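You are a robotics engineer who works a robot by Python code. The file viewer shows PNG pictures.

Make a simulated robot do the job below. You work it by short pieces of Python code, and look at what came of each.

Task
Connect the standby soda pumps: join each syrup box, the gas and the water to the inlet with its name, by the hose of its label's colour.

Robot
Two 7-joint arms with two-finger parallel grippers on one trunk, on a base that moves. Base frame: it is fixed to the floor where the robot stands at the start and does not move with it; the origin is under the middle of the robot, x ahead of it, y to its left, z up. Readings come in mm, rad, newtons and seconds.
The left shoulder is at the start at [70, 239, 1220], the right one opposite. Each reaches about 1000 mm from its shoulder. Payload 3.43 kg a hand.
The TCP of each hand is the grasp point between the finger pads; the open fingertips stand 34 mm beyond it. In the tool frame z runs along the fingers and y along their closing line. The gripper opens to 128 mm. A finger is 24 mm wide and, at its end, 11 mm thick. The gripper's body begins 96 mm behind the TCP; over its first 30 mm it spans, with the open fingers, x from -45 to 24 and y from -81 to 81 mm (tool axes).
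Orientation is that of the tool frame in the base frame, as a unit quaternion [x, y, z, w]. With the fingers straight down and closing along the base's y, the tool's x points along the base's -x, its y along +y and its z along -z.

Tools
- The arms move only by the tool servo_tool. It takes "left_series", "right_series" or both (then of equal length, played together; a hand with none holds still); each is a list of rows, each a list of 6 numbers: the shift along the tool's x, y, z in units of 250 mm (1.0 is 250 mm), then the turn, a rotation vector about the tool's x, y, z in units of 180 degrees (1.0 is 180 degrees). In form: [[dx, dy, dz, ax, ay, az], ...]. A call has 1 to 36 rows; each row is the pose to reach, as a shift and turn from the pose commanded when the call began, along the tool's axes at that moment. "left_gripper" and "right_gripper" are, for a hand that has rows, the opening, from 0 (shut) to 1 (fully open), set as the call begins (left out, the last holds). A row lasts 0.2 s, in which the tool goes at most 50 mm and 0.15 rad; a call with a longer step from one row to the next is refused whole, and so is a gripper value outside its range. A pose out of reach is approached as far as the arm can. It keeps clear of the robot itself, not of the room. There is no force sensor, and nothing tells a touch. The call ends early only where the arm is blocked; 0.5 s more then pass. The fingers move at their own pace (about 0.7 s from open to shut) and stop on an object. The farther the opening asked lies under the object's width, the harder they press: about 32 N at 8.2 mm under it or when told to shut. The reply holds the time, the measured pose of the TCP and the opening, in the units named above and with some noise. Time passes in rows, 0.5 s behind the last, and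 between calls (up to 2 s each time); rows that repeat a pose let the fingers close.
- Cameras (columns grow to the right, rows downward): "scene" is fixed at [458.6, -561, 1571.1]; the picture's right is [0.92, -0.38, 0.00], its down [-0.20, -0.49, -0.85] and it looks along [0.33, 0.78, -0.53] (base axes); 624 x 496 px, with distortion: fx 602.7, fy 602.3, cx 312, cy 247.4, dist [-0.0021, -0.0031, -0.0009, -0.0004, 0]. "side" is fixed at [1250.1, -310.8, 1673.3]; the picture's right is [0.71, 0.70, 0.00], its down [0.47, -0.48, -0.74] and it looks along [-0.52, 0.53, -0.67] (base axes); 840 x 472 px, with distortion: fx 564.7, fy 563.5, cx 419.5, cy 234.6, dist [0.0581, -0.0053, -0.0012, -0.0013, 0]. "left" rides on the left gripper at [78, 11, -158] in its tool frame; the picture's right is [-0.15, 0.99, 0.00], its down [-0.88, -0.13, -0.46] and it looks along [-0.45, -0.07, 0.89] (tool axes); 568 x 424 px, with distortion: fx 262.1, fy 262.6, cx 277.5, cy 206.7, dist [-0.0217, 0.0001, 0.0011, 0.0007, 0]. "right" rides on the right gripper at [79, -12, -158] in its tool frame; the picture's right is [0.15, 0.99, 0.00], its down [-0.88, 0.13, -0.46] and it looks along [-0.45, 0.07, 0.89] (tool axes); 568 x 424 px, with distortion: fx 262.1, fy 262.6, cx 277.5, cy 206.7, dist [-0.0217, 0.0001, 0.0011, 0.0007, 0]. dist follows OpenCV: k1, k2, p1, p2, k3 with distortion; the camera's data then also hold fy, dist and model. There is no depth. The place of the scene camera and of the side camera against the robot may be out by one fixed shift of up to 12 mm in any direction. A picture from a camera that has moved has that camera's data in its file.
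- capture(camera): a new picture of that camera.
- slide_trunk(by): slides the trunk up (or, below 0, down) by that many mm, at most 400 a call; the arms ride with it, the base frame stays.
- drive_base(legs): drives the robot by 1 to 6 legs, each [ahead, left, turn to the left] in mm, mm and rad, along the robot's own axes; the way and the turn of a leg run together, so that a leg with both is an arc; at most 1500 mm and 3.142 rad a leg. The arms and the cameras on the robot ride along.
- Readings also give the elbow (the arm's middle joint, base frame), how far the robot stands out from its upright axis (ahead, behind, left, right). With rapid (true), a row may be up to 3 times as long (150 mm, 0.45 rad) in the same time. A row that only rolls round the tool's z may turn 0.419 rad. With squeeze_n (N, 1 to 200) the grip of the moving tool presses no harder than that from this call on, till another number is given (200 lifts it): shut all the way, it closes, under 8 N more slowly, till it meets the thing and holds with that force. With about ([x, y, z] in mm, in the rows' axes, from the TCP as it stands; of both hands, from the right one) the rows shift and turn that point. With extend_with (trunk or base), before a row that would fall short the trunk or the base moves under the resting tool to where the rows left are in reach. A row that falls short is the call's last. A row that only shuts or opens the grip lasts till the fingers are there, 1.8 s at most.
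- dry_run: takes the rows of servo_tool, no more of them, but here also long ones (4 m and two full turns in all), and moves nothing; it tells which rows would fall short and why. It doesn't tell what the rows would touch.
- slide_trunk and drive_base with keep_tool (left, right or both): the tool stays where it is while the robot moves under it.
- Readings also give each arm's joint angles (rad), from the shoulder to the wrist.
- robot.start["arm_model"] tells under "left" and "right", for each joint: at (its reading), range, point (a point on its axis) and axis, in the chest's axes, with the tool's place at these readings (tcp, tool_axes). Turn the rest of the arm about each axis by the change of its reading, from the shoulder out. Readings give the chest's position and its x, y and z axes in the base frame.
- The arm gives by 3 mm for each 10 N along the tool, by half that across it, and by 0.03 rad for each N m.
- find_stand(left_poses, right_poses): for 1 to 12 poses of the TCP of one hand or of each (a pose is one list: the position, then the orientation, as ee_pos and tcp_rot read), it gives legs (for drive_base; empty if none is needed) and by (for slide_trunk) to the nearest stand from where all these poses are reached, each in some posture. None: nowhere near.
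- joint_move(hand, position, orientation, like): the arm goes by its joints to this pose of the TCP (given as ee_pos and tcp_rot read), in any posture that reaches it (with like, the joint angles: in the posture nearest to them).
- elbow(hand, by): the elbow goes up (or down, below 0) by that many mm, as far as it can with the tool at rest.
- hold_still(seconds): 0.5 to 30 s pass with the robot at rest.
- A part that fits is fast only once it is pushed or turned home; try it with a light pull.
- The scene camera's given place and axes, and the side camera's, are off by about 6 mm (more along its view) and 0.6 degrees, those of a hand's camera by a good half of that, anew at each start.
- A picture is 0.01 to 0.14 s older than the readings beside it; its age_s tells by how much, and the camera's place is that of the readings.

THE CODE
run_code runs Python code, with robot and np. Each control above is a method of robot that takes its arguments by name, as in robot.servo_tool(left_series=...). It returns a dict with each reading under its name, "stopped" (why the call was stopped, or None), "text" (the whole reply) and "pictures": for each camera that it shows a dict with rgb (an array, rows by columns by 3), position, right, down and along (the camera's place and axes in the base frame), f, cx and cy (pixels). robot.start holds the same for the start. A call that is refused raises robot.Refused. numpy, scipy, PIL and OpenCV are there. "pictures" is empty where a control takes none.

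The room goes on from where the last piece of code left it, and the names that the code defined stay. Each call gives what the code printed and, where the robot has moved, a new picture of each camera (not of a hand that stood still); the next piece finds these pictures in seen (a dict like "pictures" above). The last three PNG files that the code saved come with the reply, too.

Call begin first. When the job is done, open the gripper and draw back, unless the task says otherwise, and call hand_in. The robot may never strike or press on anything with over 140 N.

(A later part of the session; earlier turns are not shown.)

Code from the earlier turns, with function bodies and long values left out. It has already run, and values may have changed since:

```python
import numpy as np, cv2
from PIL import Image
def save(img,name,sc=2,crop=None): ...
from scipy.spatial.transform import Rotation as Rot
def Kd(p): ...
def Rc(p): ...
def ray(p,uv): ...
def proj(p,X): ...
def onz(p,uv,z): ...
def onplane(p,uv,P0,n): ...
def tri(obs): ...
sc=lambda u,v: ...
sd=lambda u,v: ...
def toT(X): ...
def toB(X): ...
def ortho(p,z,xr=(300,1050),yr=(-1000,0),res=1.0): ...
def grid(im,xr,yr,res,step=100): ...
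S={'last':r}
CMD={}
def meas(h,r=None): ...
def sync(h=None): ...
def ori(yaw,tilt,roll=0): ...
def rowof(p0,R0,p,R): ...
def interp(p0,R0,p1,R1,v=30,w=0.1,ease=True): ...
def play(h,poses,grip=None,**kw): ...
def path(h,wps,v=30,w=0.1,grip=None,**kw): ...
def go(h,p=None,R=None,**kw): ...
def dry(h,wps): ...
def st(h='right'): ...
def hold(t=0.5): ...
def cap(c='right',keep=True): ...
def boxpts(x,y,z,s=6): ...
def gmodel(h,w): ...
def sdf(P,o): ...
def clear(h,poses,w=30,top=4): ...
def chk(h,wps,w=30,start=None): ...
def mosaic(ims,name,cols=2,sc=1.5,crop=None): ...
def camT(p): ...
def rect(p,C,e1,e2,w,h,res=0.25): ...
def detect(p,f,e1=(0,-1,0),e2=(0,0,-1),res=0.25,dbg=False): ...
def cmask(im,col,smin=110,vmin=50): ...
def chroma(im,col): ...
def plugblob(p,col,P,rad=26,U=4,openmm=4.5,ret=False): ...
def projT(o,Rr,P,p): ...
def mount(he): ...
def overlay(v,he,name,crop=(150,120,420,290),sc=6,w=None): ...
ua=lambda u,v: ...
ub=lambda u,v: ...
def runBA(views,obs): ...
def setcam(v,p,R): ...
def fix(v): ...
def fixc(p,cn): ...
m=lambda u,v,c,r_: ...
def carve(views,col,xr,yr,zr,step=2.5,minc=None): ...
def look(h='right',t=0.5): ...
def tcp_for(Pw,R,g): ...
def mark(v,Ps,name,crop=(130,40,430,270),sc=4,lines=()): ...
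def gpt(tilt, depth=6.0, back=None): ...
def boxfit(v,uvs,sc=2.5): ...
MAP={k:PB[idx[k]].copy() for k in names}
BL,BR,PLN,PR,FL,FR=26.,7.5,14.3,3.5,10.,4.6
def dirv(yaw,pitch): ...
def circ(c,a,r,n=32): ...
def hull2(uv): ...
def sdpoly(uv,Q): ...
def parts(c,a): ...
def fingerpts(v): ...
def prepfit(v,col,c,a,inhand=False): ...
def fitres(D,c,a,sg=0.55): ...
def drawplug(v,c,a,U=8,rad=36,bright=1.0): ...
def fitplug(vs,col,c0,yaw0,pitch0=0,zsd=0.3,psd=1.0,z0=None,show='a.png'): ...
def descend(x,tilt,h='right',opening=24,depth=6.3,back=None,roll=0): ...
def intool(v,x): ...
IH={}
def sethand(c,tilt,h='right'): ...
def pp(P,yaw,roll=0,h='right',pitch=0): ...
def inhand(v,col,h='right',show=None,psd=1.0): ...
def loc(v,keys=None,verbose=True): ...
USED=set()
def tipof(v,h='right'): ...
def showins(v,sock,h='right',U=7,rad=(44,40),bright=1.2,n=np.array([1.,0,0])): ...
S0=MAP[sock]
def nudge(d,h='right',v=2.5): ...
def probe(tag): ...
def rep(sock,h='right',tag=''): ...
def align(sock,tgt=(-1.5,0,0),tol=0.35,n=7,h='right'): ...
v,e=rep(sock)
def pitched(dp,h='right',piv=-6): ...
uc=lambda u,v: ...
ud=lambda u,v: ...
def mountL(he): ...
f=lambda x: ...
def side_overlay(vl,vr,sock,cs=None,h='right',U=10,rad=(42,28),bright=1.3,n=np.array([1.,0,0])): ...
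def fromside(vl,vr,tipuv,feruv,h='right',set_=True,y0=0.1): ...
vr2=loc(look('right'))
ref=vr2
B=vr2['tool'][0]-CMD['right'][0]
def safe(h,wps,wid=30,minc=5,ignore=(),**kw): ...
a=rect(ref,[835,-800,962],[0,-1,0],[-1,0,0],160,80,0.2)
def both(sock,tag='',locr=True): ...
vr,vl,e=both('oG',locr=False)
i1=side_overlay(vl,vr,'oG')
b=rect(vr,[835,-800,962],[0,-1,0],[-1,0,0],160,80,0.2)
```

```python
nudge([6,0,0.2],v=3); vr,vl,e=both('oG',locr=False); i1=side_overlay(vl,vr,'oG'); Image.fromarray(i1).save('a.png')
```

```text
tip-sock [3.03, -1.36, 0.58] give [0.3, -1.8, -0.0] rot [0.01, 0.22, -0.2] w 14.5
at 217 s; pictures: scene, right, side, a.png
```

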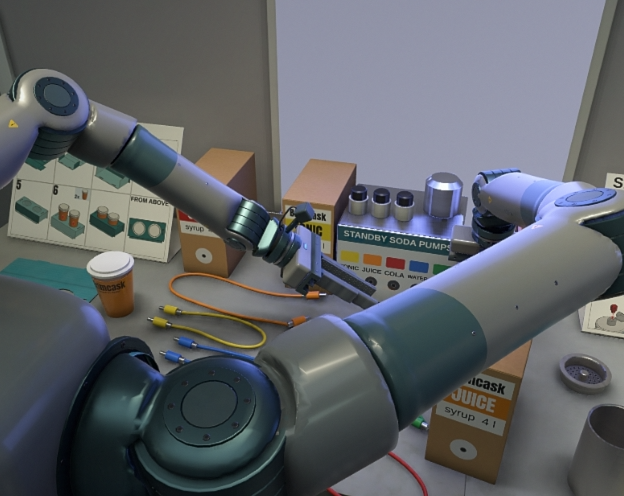

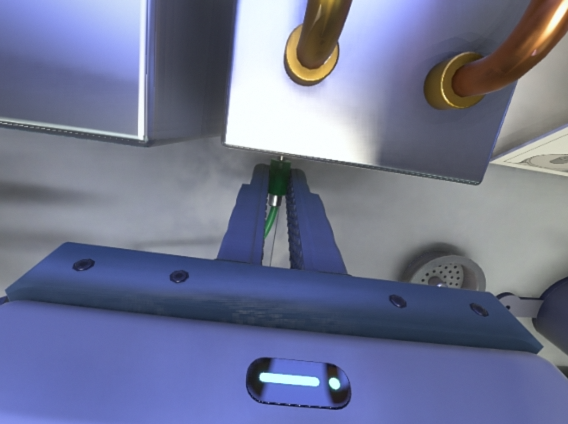

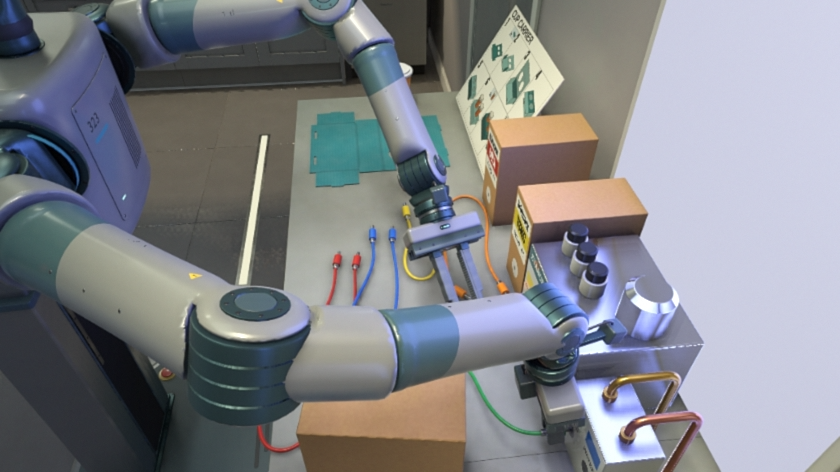

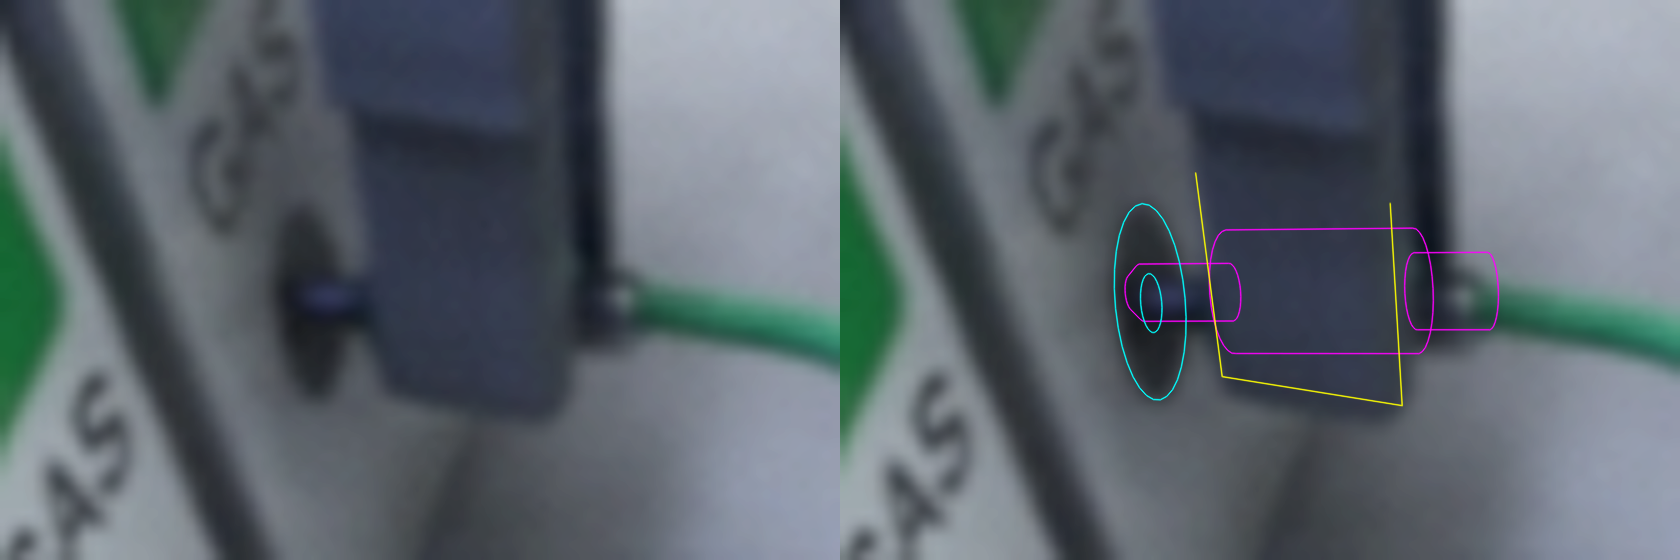

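```python
nudge([7,0,0],v=2); vr,vl,e=both('oG',locr=False); i1=side_overlay(vl,vr,'oG')
nudge([5,0,0],v=2); vr,vl,e=both('oG',locr=False); i2=side_overlay(vl,vr,'oG')
Image.fromarray(np.vstack([i1,i2])).save('a.png')
```

```text
tip-sock [7.48, 0.31, 0.67] give [-2.1, -0.3, 0.2] rot [0.14, 0.51, -0.15] w 14.5
 tip-sock [11.35, 0.49, 0.59] give [-3.1, 0.1, 0.3] rot [0.03, 0.67, -0.28] w 14.5
at 221 s; pictures: scene, right, side, a.png
```

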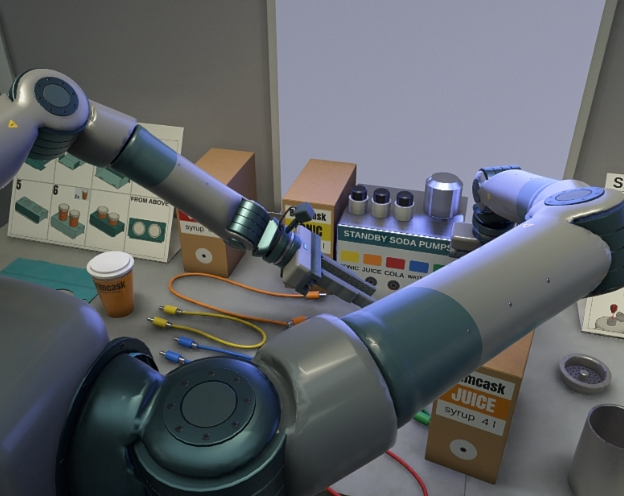

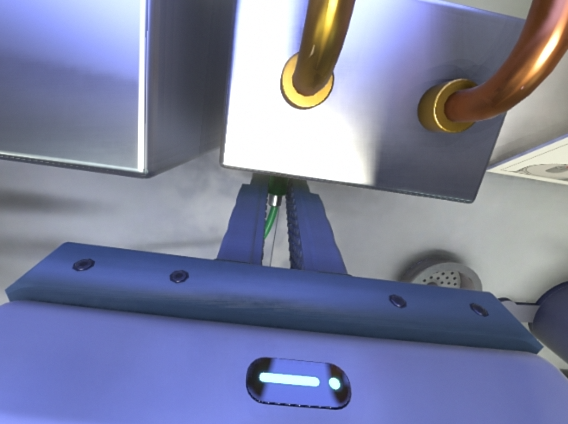

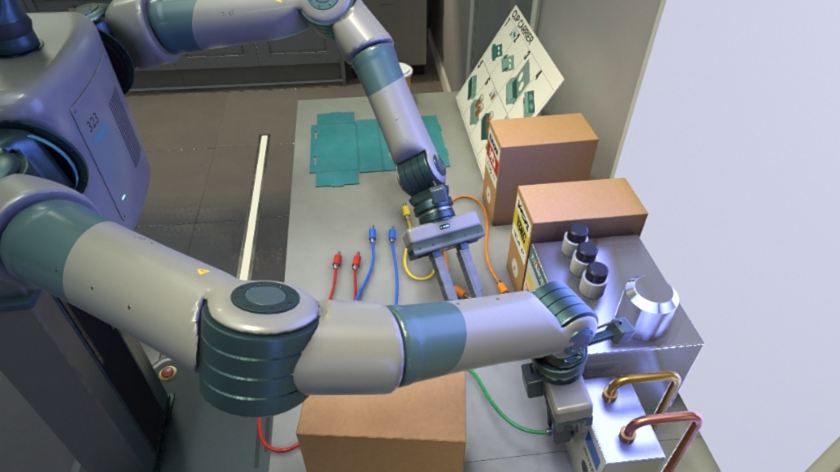

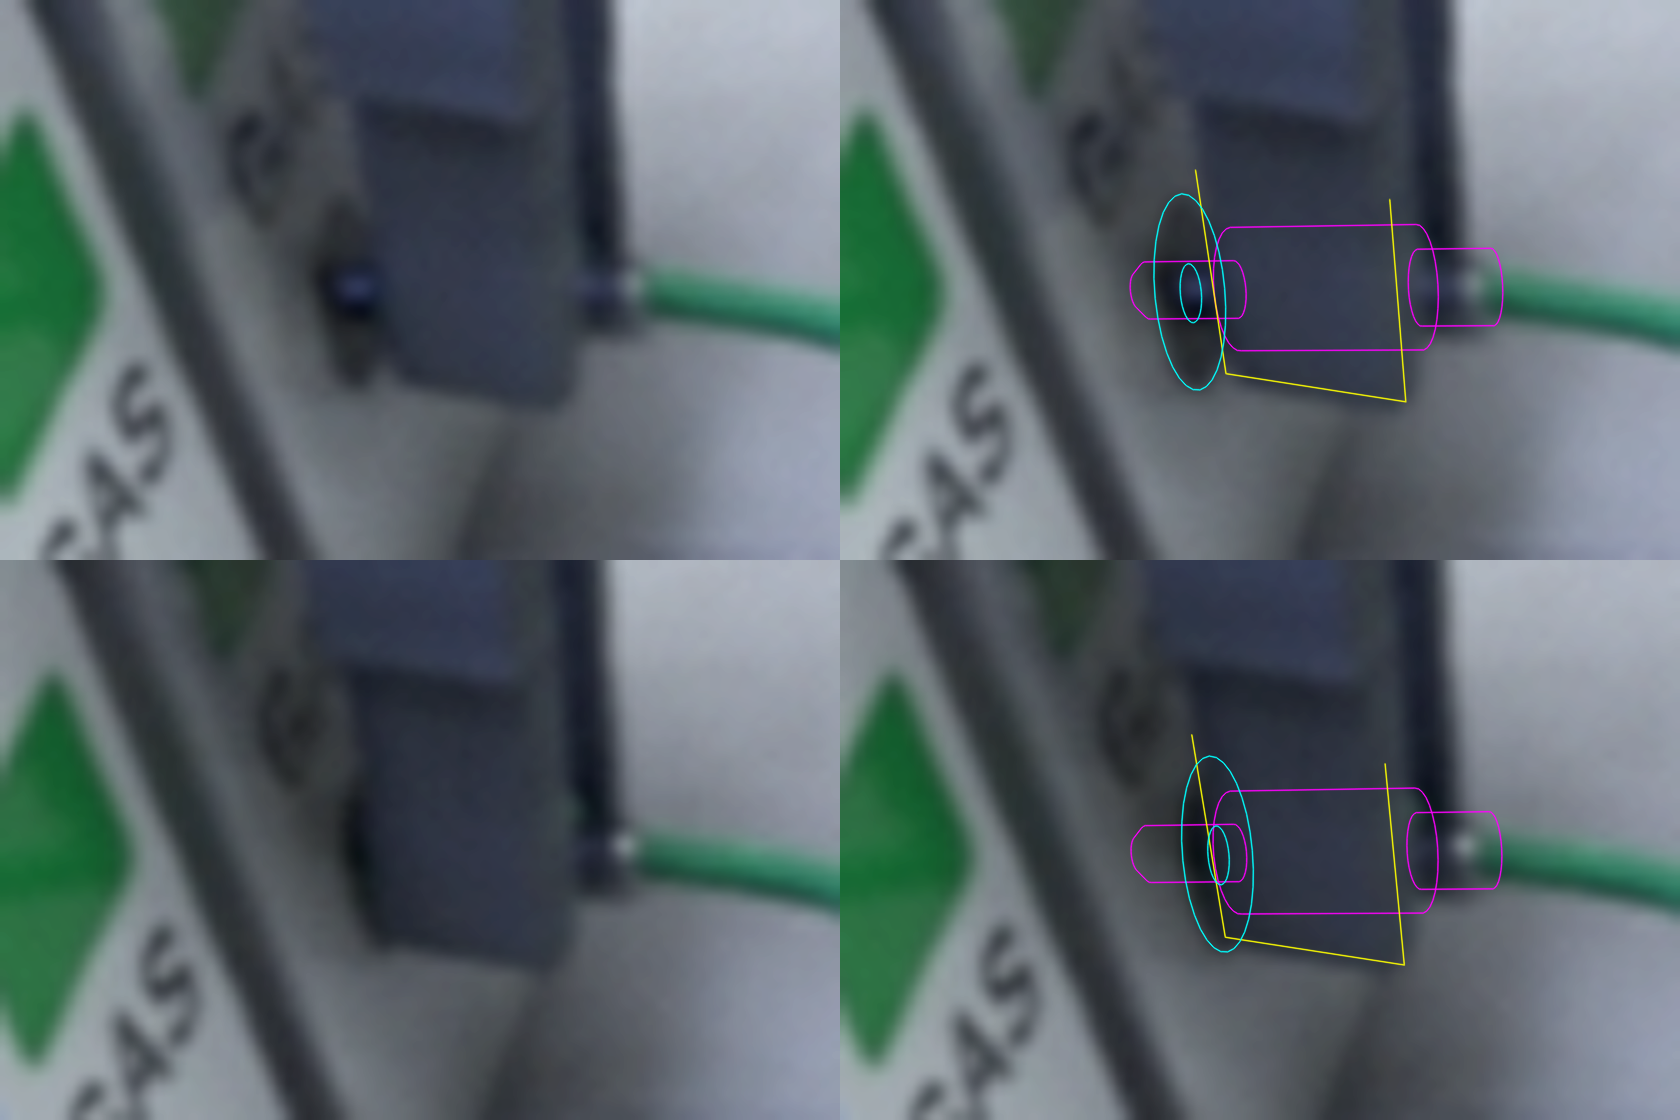

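```python
def track(v0,v1,P,half=(14,14)):
    uv=proj(v0,toB(P)); u,w_=int(uv[0]),int(uv[1])
    g=lambda im:cv2.GaussianBlur(im.astype(np.float32).mean(2),(0,0),0.7)
    up=lambda im:cv2.resize(im,None,fx=8,fy=8,interpolation=cv2.INTER_CUBIC)
    T=up(g(v0['rgb'])[w_-half[1]:w_+half[1],u-half[0]:u+half[0]]); I=up(g(v1['rgb'])[w_-half[1]-14:w_+half[1]+14,u-half[0]-14:u+half[0]+14])
    r=cv2.matchTemplate(I,T,cv2.TM_CCOEFF_NORMED); _,m_,_,l=cv2.minMaxLoc(r)
    d=np.array(l)/8-14; P1=toT(onplane(v1,uv+d,toB(P),toB([0,1,0])))
    return (P1-P).round(2).tolist(),round(m_,2)
vl0=vl; Pf=tipof(vr)+[-48,0,-4]; ims=[]
for d in(2.5,2,1.5):
    nudge([d,0,0],v=1.5); vr,vl,e=both('oG',locr=False); print(track(vl0,vl,Pf,(9,12))); ims.append(side_overlay(vl,vr,'oG'))
Image.fromarray(np.vstack(ims)).save('a.png')
```

```text
tip-sock [12.85, -0.14, 0.3] give [-3.9, -0.7, 0.2] rot [0.15, 1.06, -0.14] w 14.5
([1.45, 0.0, 0.42], 0.97)
 tip-sock [12.73, 0.17, 0.51] give [-5.8, -0.4, 0.7] rot [0.13, 1.43, -0.18] w 14.5
([1.82, 0.0, 0.8], 0.94)
 tip-sock [12.72, 0.04, -0.29] give [-7.2, -0.4, -0.0] rot [-0.01, 1.63, -0.22] w 14.5
([1.67, 0.0, 0.82], 0.95)
at 224 s; pictures: scene, side, a.png
```

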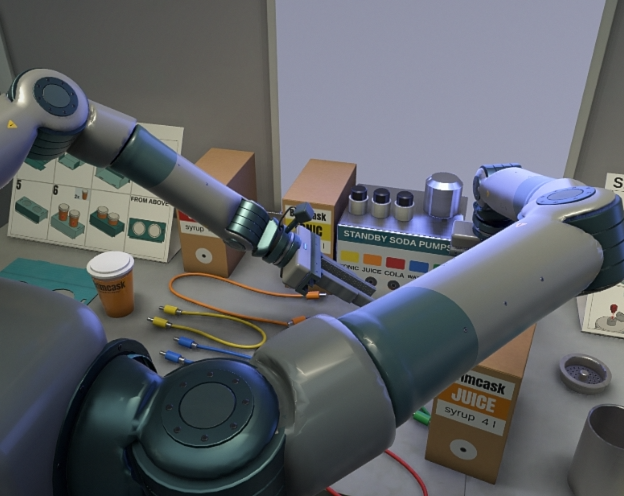

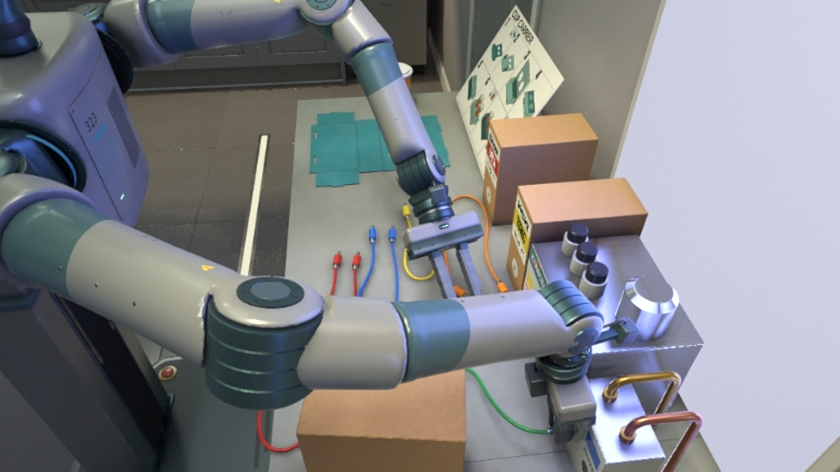

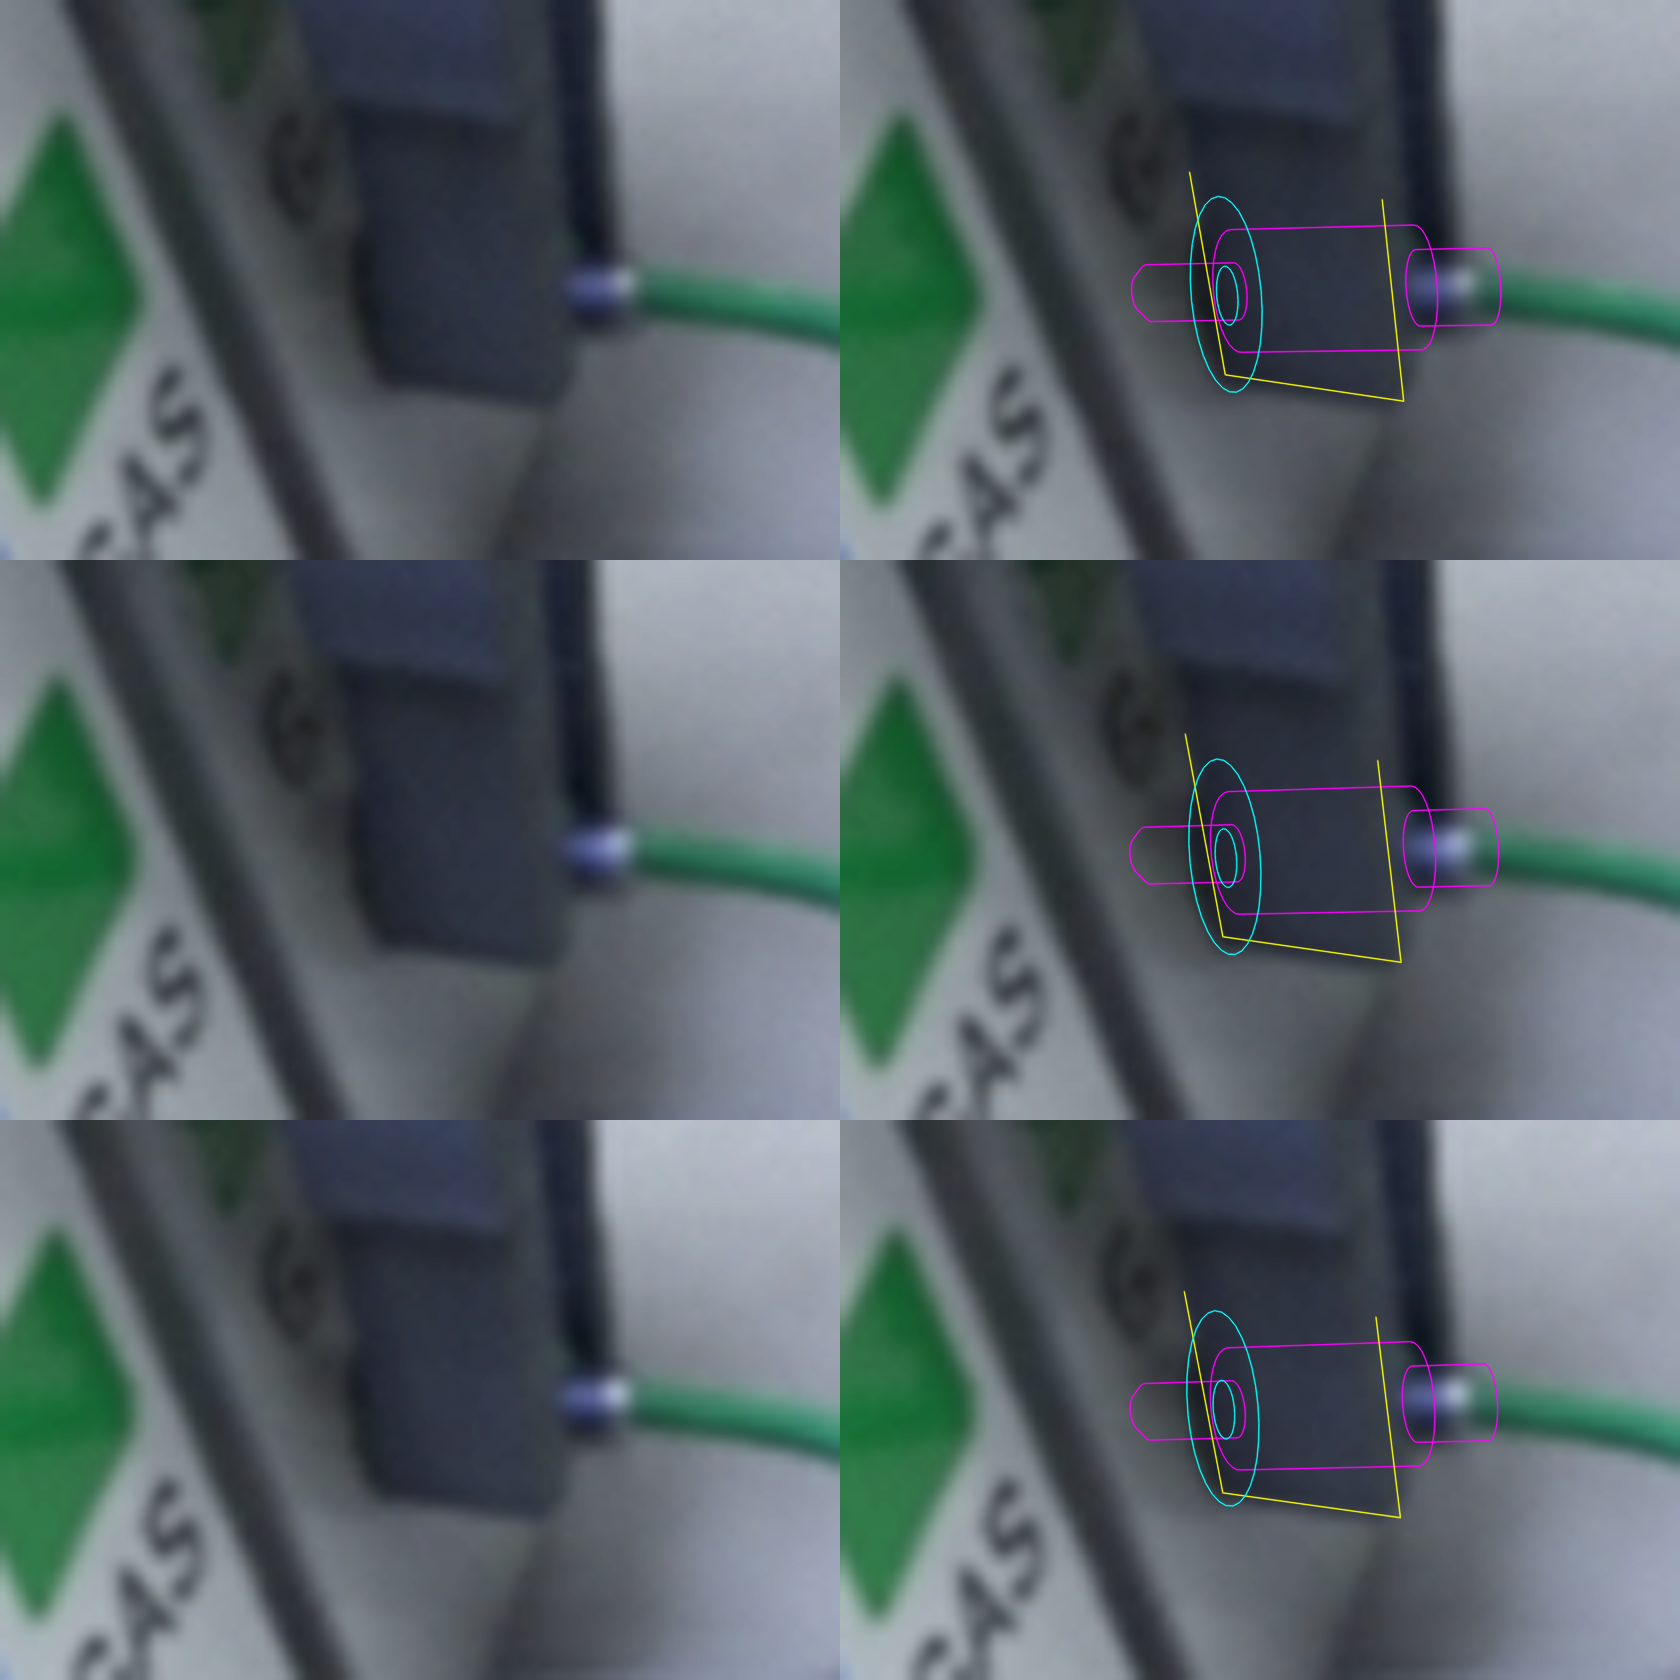

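```python
nudge([-7.5,0,0],v=2.5); vr,vl,e=both('oG','relax',locr=False); print(track(vl0,vl,Pf,(9,12)))
nudge([-1.8,0,0],v=1); vr,vl,e=both('oG','pull',locr=False); print(track(vl0,vl,Pf,(9,12)))
```

```text
relax tip-sock [12.47, 0.53, 0.65] give [-0.6, 0.0, 0.2] rot [0.02, 0.51, -0.18] w 14.5
([1.48, 0.0, 0.4], 0.98)
pull tip-sock [12.44, 0.78, 0.76] give [1.1, 0.3, 0.2] rot [0.05, 0.34, -0.23] w 14.5
([1.49, 0.0, 0.19], 0.97)
at 227 s; pictures: scene, side
```

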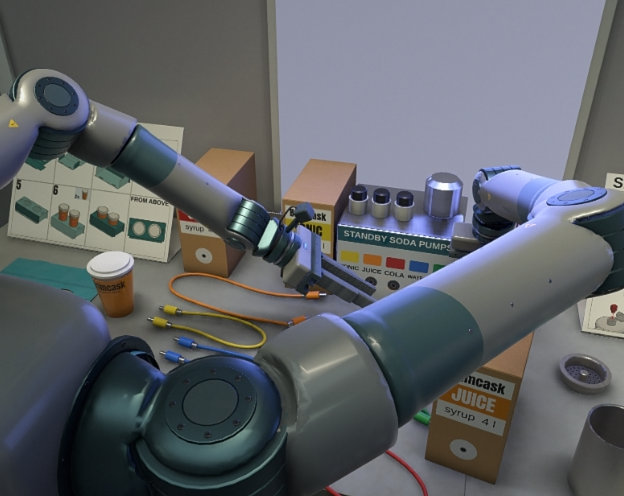

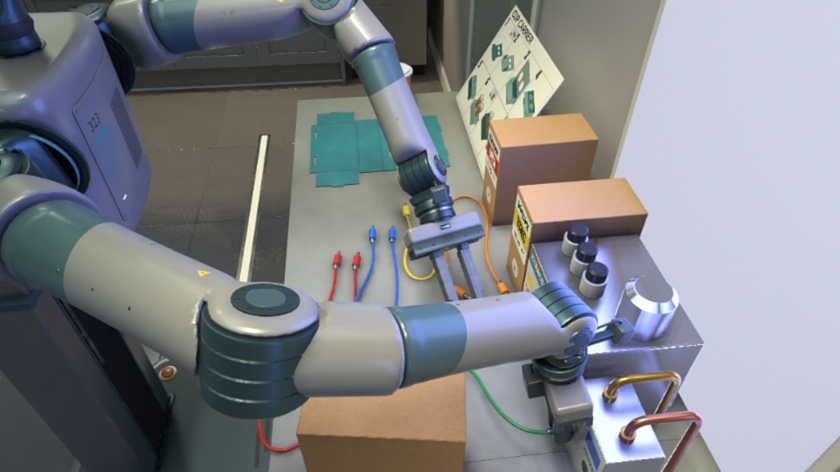

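```python
nudge([-1.2,0,0],v=1.2); vr,vl,e=both('oG','pull',locr=False); print(track(vl0,vl,Pf,(9,12)))
nudge([7.5,0,0],v=2); vr,vl,e=both('oG','push',locr=False); print(track(vl0,vl,Pf,(9,12)))
nudge([-4.5,0,0],v=2)
play('right',[CMD['right']]*3,grip=26/128); hold()
nudge([-8,0,28],v=6)
p,R=CMD['right']
safe('right',[(tcp_for(S0+[-45,0,45],ori(0,24),IH['right']['c']),ori(0,24))],26,v=8,w=0.06)
USED.add('oG'); vr=loc(look('right')); vl=loc(look('left'))
def seated(v,sock,n=np.array([1.,0,0])): return drawplug(v,MAP[sock]-n*BL/2,n,bright=1.4)
def rawcrop(v,P,rad=36,bright=1.4):
    o,C=camT(v); uv=projT(o,C,P,v)[0]; s=v['f']/((P-o)@C[:,2]); Rr=int(rad*s); u0,v0=int(uv[0])-Rr,int(uv[1])-Rr
    big=cv2.copyMakeBorder(v['rgb'],200,200,200,200,cv2.BORDER_CONSTANT)
    return np.clip(cv2.resize(big[v0+200:v0+200+2*Rr,u0+200:u0+200+2*Rr],(560,560),interpolation=cv2.INTER_CUBIC)*bright,0,255).astype(np.uint8)
mosaic([rawcrop(vr,S0-[10,0,0]),rawcrop(vl,S0-[10,0,0]),seated(vr,'oG'),seated(vl,'oG')],'a.png',2,1)
```

```text
pull tip-sock [12.39, 0.56, 0.33] give [1.9, -0.1, -0.5] rot [0.08, -0.18, -0.02] w 14.5
([1.43, -0.0, -0.1], 0.99)
push tip-sock [12.84, 0.1, 0.17] give [-4.5, -0.6, -0.1] rot [0.15, 0.79, 0.0] w 14.5
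([1.51, 0.0, 0.48], 0.98)
[('body-juice', 16.3), ('finger-supply', 21.1), ('finger-pump', 29.8), ('cam-tank', 42.4)]
 loc ['iJ', 'iC', 'iW', 'iG', 'oW', 'LiC', 'LiW', 'LiG', 'LoG', 'LoW'] [0.27, -0.98, -0.34] [-0.03, -0.0, -0.0] rms 0.15
 loc ['iT', 'iJ', 'iC', 'iW', 'iG', 'LiT', 'LiJ', 'LiC', 'LiW', 'LiG', 'LoG'] [0.09, 0.81, 0.14] [0.05, -0.01, -0.03] rms 0.12
at 238 s; pictures: scene, right, side, a.png
```

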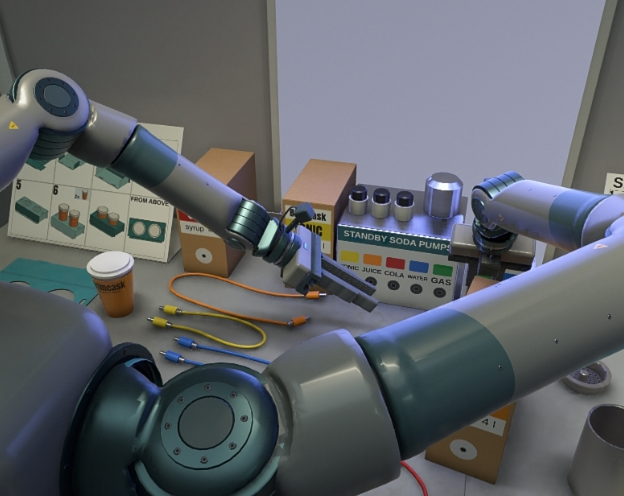

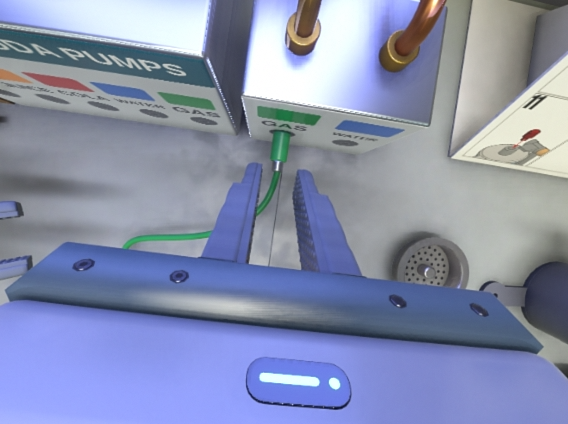

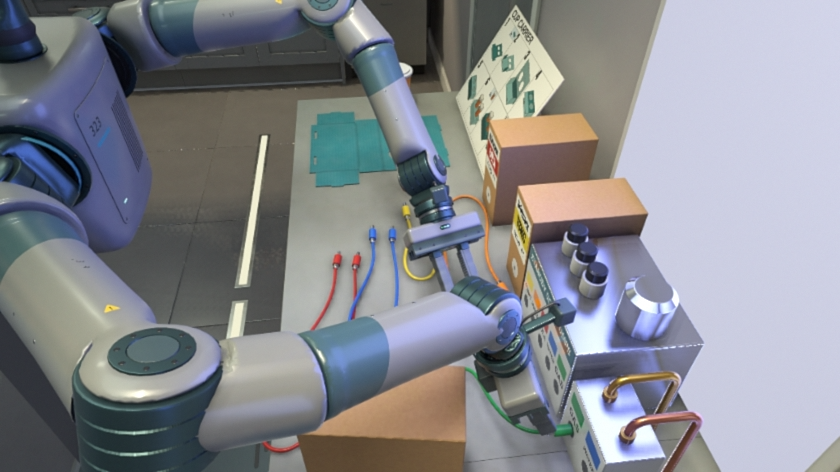

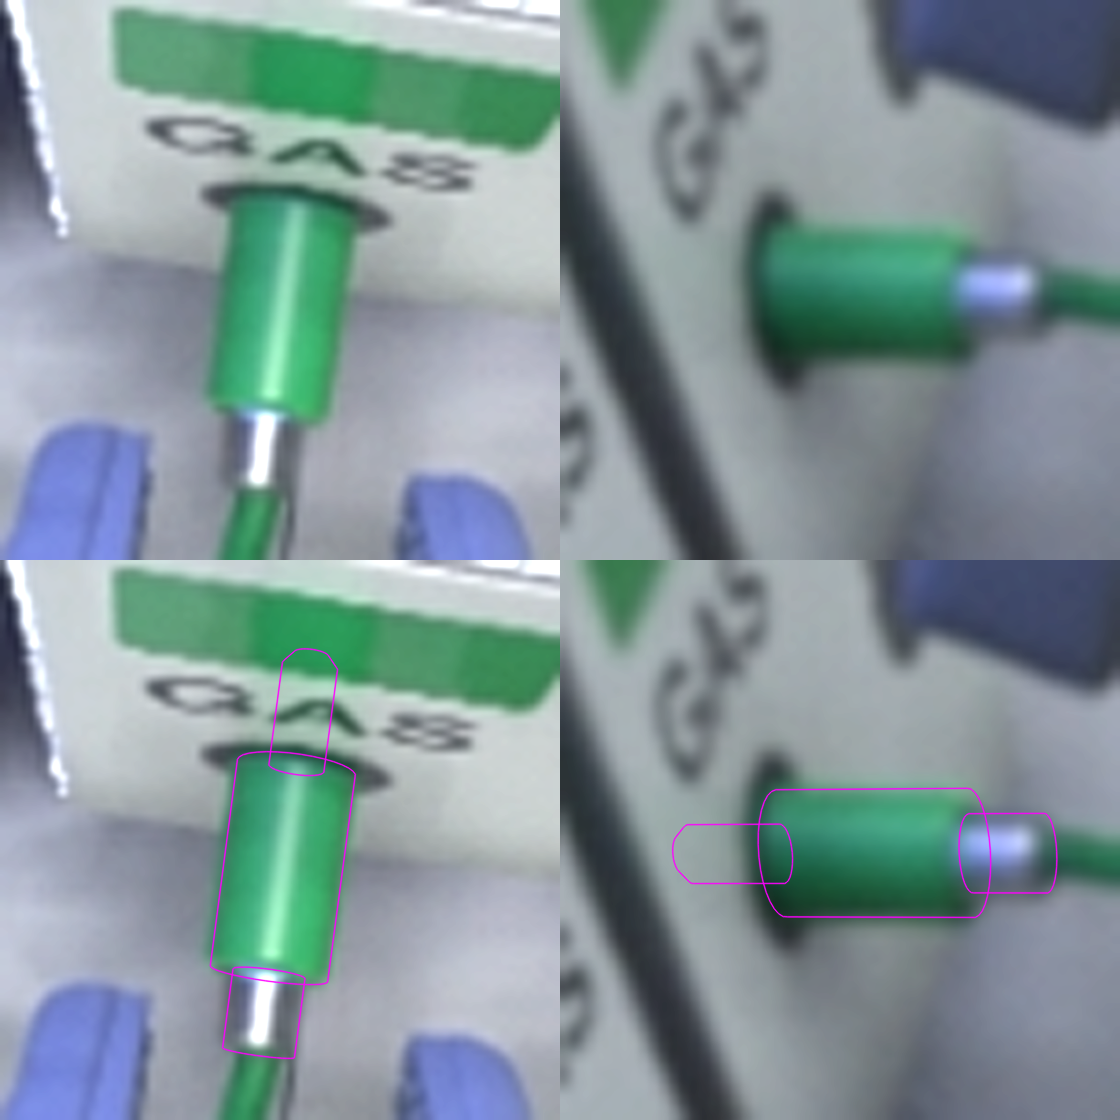

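```python
LPARK=([600,-150,1120],ori(-70,35))
safe('left',[([650,-380,1060],ori(-70,45)),LPARK],30)
safe('right',[([720,-720,1080],ori(0,20)),([560,-620,1080],ori(10,10))],26)
v=look(); st()
Image.fromarray(grid(rect(v,[620,-650,849],[0,-1,0],[-1,0,0],400,400,0.4),(420,820),(-850,-450),0.4,50)).save('a.png')
```

```text
[('body-tonic', 64.9), ('body-pump', 74.1), ('finger-table', 85.5), ('finger-pump', 90.5)]
NOT MOVED [] left hand would fall short: row 2 (row 2: joint 3, 5 at its end (1 is at the shoulder); short by 172.0 mm and 0.122 rad; another posture of the arm reaches the last pose; with extend_with the robot looks for a place from which the rows are in reach)
Traceback (most recent call last):
  File "code55", line 3, in <module>
    safe('left',[([650,-380,1060],ori(-70,45)),LPARK],30)
    ~~~~^^^^^^^^^^^^^^^^^^^^^^^^^^^^^^^^^^^^^^^^^^^^^^^^^
  File "code48", line 7, in safe
    print('NOT MOVED',bad,d); raise RuntimeError('unsafe')
                              ^^^^^^^^^^^^^^^^^^^^^^^^^^^^
RuntimeError: unsafe
at 238 s; pictures: scene, side
```

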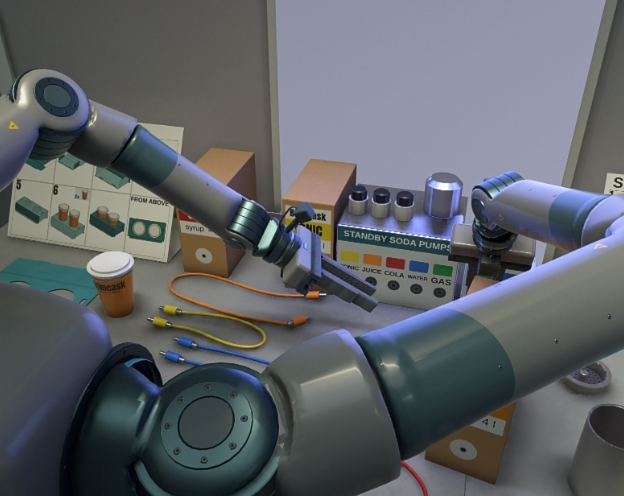

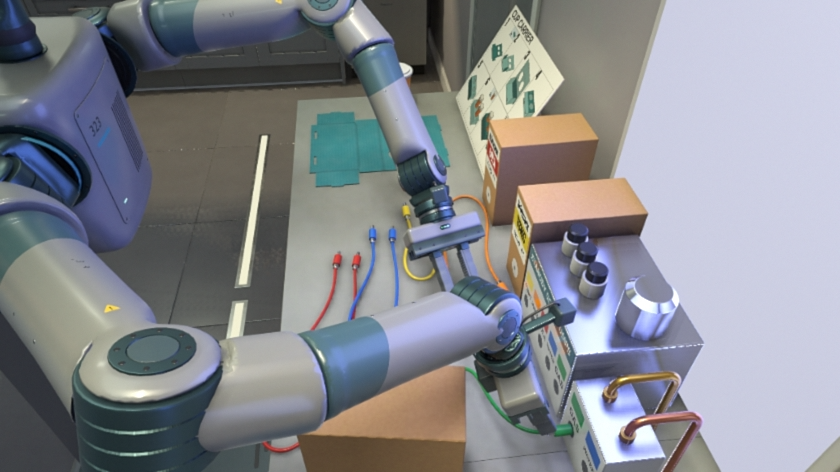

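```python
for w_ in ([([690,-480,980],ori(-55,50)),([680,-380,1020],ori(-40,45)),([620,-300,1080],ori(-70,35)),LPARK],
           [([690,-540,990],ori(-75,35)),([650,-380,1060],ori(-70,30)),LPARK],
           [([690,-540,990],ori(-60,35)),([650,-380,1060],ori(-60,30)),LPARK]):
    print(dry('left',w_))
```

```text
every row is in reach
left hand would fall short: row 2, 3 (row 2: joint 3, 5 at its end (1 is at the shoulder); short by 156.0 mm and 0.122 rad; another posture of the arm reaches the last pose; with extend_with the robot looks for a place from which the rows are in reach)
left hand would fall short: row 1, 2, 3 (row 1: joint 3, 5 at its end (1 is at the shoulder); short by 7.0 mm and 0.07 rad; another posture of the arm reaches the last pose; with extend_with the robot looks for a place from which the rows are in reach)
at 238 s; pictures: scene, side
```

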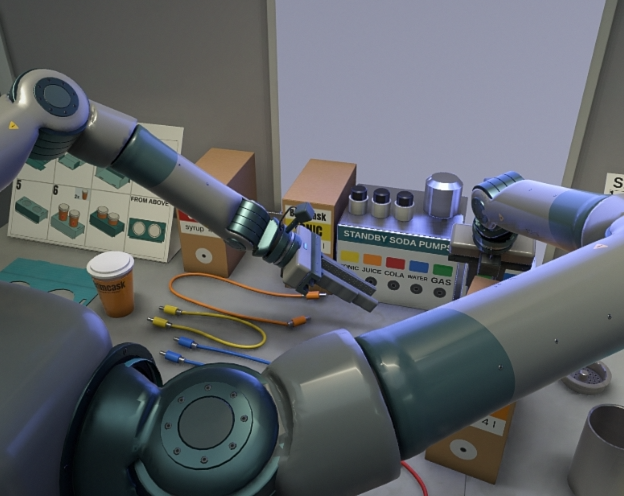

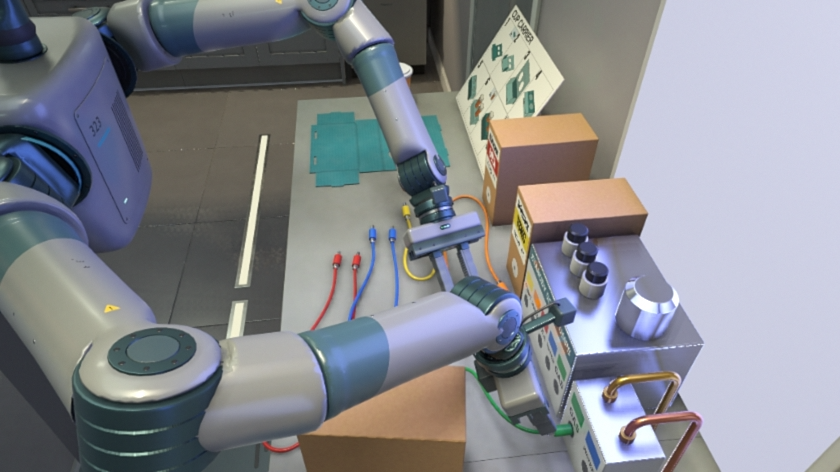

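```python
safe('left',[([690,-480,980],ori(-55,50)),([680,-380,1020],ori(-40,45)),([620,-300,1080],ori(-70,35)),LPARK],30); st('left')
safe('right',[([720,-720,1090],ori(0,20)),([570,-640,1100],ori(10,15))],26)
v=look(); st()
Image.fromarray(grid(rect(v,[620,-650,849],[0,-1,0],[-1,0,0],400,400,0.4),(420,820),(-850,-450),0.4,50)).save('a.png')
```

```text
[('body-tonic', 66.5), ('body-pump', 76.4), ('finger-pump', 81.8), ('finger-tonic', 83.1)]
left pos [ 600.  -149.2 1120.3] err [0.  0.8 0.3] rerr [-0.13, -0.06, -0.05] w 30.1 q [1.922, 0.935, -1.773, 1.99, -1.201, 0.962, -0.267] elb [ 341.9  245.8 1312.5] t 245.2
[('body-juice', 18.6), ('finger-supply', 40.2), ('finger-juice', 42.3), ('finger-pump', 43.6)]
right pos [ 572.2 -640.3 1098.4] err [ 2.2 -0.3 -1.6] rerr [-0.2, 0.08, -0.05] w 25.7 q [2.232, 1.056, -2.084, 2.14, -1.471, 1.304, 0.878] elb [ 303.4 -919.6 1351. ] t 250.3
at 250 s; pictures: scene, right, left, side, a.png
```

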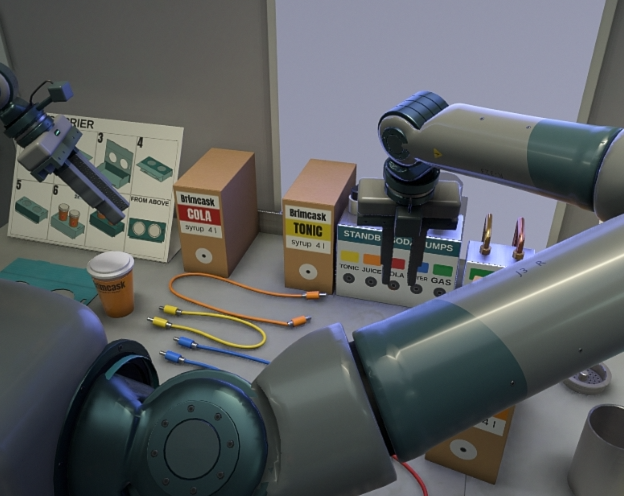

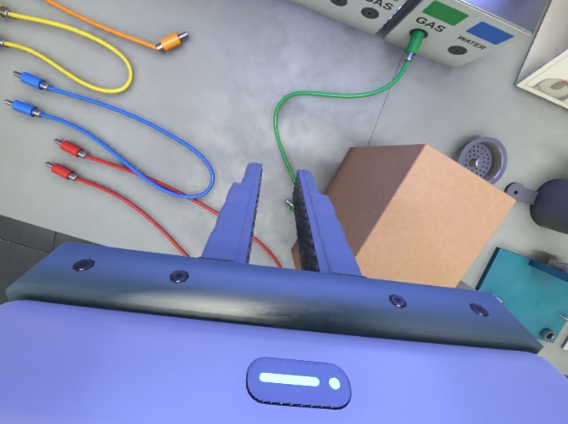

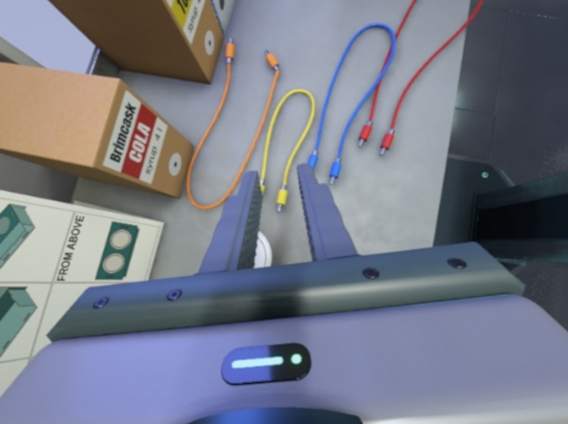

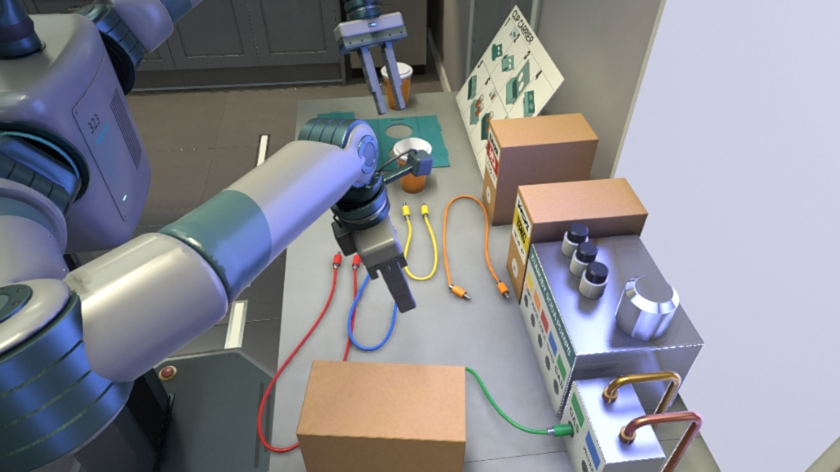

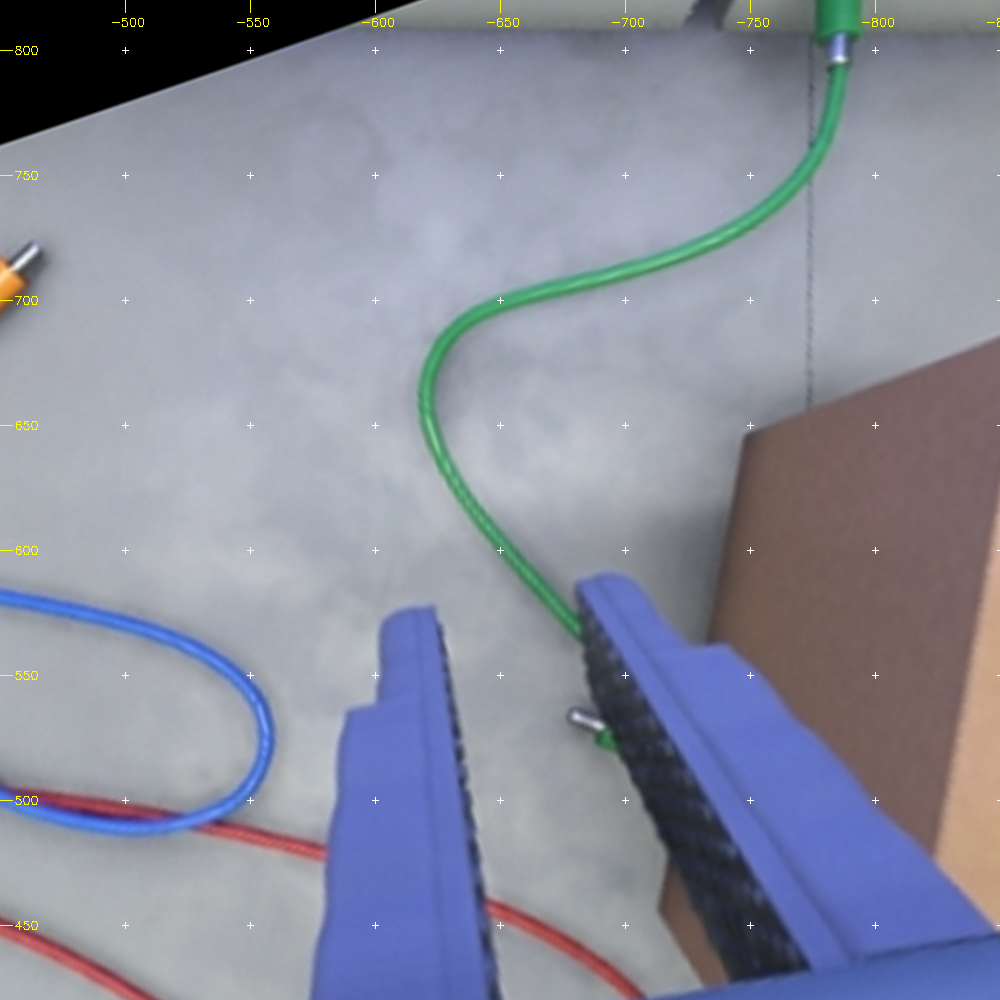

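```python
safe('right',[([500,-630,1020],ori(10,10))],26,grip=40/128)
v=look(); st()
Image.fromarray(grid(rect(v,[540,-680,849],[0,-1,0],[-1,0,0],160,160,0.2),(460,620),(-760,-600),0.2,20)).save('a.png')
```

```text
[('finger-juice', 53.4), ('body-juice', 59.7), ('finger-table', 142.2), ('wrist-juice', 145.1)]
right pos [ 501.5 -629.1 1020.3] err [1.5 0.9 0.3] rerr [-0.11, -0.09, -0.14] w 39.3 q [2.145, 1.096, -2.154, 2.344, -1.593, 1.265, 1.054] elb [ 304.7 -927.7 1323. ] t 252.7
at 253 s; pictures: scene, right, side, a.png
```

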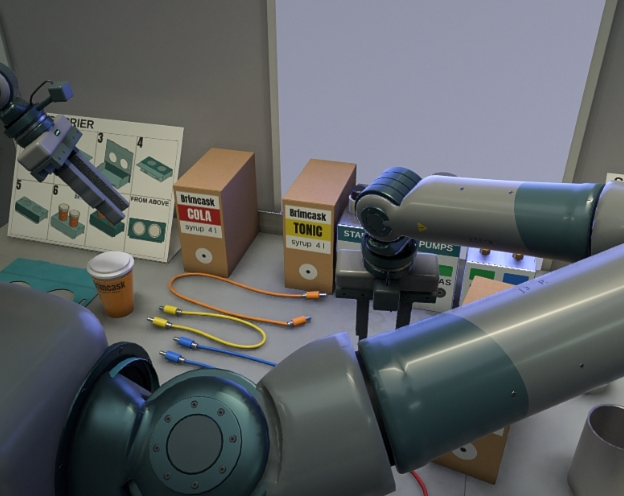

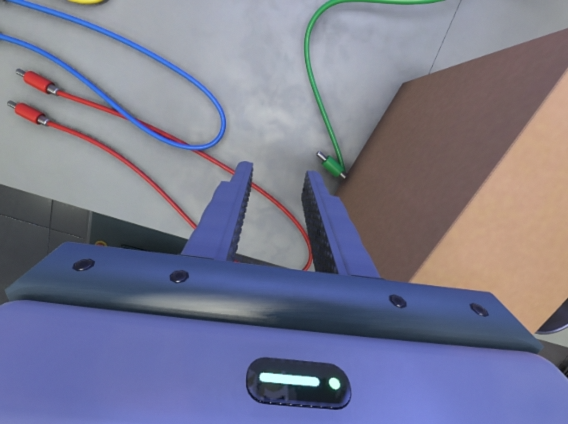

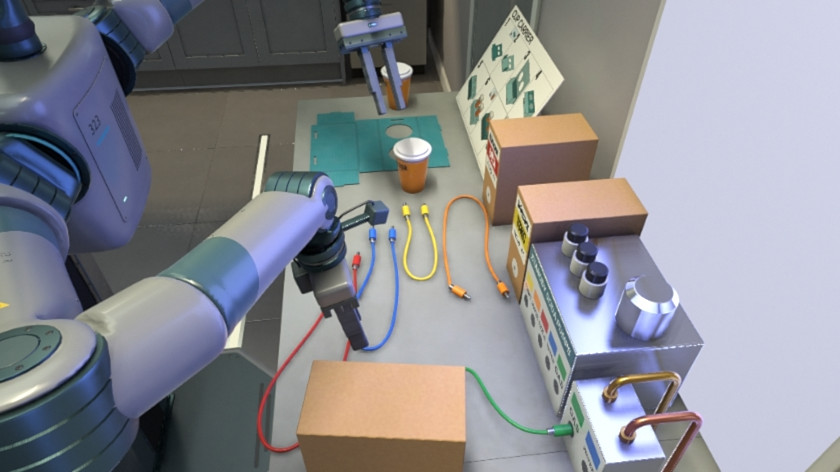

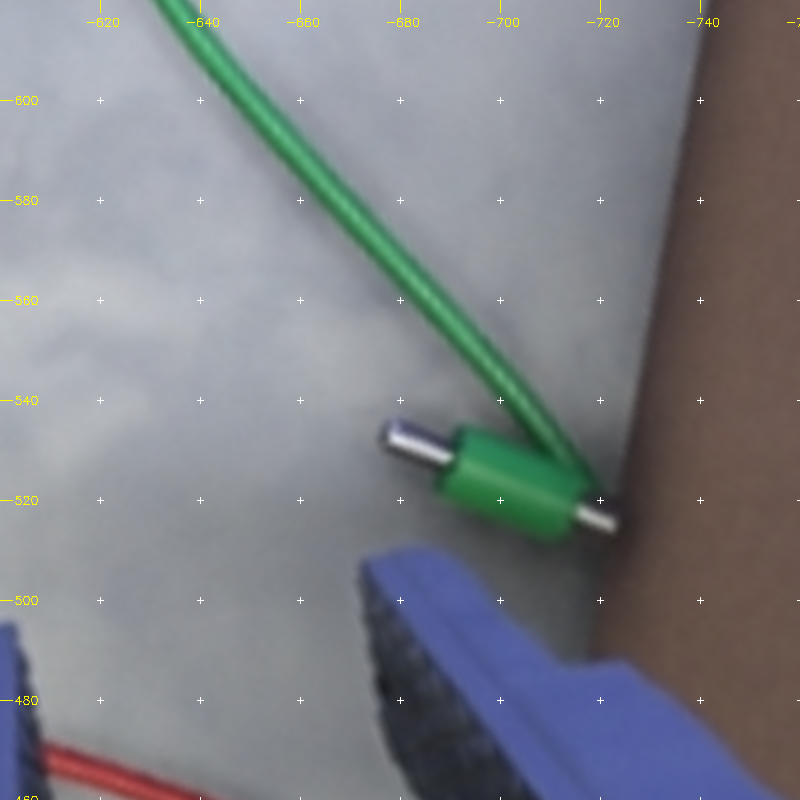

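```python
safe('right',[([560,-640,1160],ori(10,15))],40)
r=robot.drive_base(legs=[[0,-150,0]]); S['last']=r; print(r['stopped'],r['robot x, y, heading'],toT(r['chest position'])); hold(); sync(); st('left'); st('right')
vl=look('left'); vl2=loc(vl); vr=look('right'); loc(vr)
H0=np.array([570,-676,845.2]); g=np.array([-10,0,33.])
RH=ori(-138,30)
wps=[([620,-480,1050],ori(-100,30)),(tcp_for(H0+[0,0,45],RH,g),RH)]
print(chk('left',wps+[(tcp_for(H0,RH,g),RH)],24)); print(dry('left',wps+[(tcp_for(H0,RH,g),RH)]))
```

```text
[('finger-juice', 50.5), ('body-juice', 72.0), ('finger-table', 154.9), ('wrist-juice', 156.5)]
None [388.7, -272.2, 0.932] [  29.9 -475.5 1220.9]
left pos [ 604.2 -295.  1120.4] err [0. 0. 0.] rerr [0.0, 0.0, 0.0] w 30.1 q [1.943, 0.93, -1.805, 1.988, -1.189, 0.946, -0.276] elb [ 343.3   98.2 1316.5] t 257.7
right pos [ 566.7 -787.4 1159. ] err [0. 0. 0.] rerr [0.0, 0.0, 0.0] w 39.3 q [2.316, 1.058, -2.016, 2.11, -1.358, 1.407, 0.843] elb [  295.3 -1066.7  1371.9] t 257.7
 loc ['cola', 'tonic', 'iT', 'iJ', 'LiT', 'LiJ', 'Ltonic'] [0.43, 0.15, 0.08] [0.02, -0.03, 0.02] rms 0.1
 loc ['oW', 'LoW'] [0.55, -0.11, 0.23] [-0.01, -0.04, -0.0] rms 0.11
[('finger-table', 1.1), ('finger-juice', 29.9), ('body-juice', 37.7), ('cam-juice', 41.5)]
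every row is in reach
at 259 s; pictures: scene, right, left, side
```

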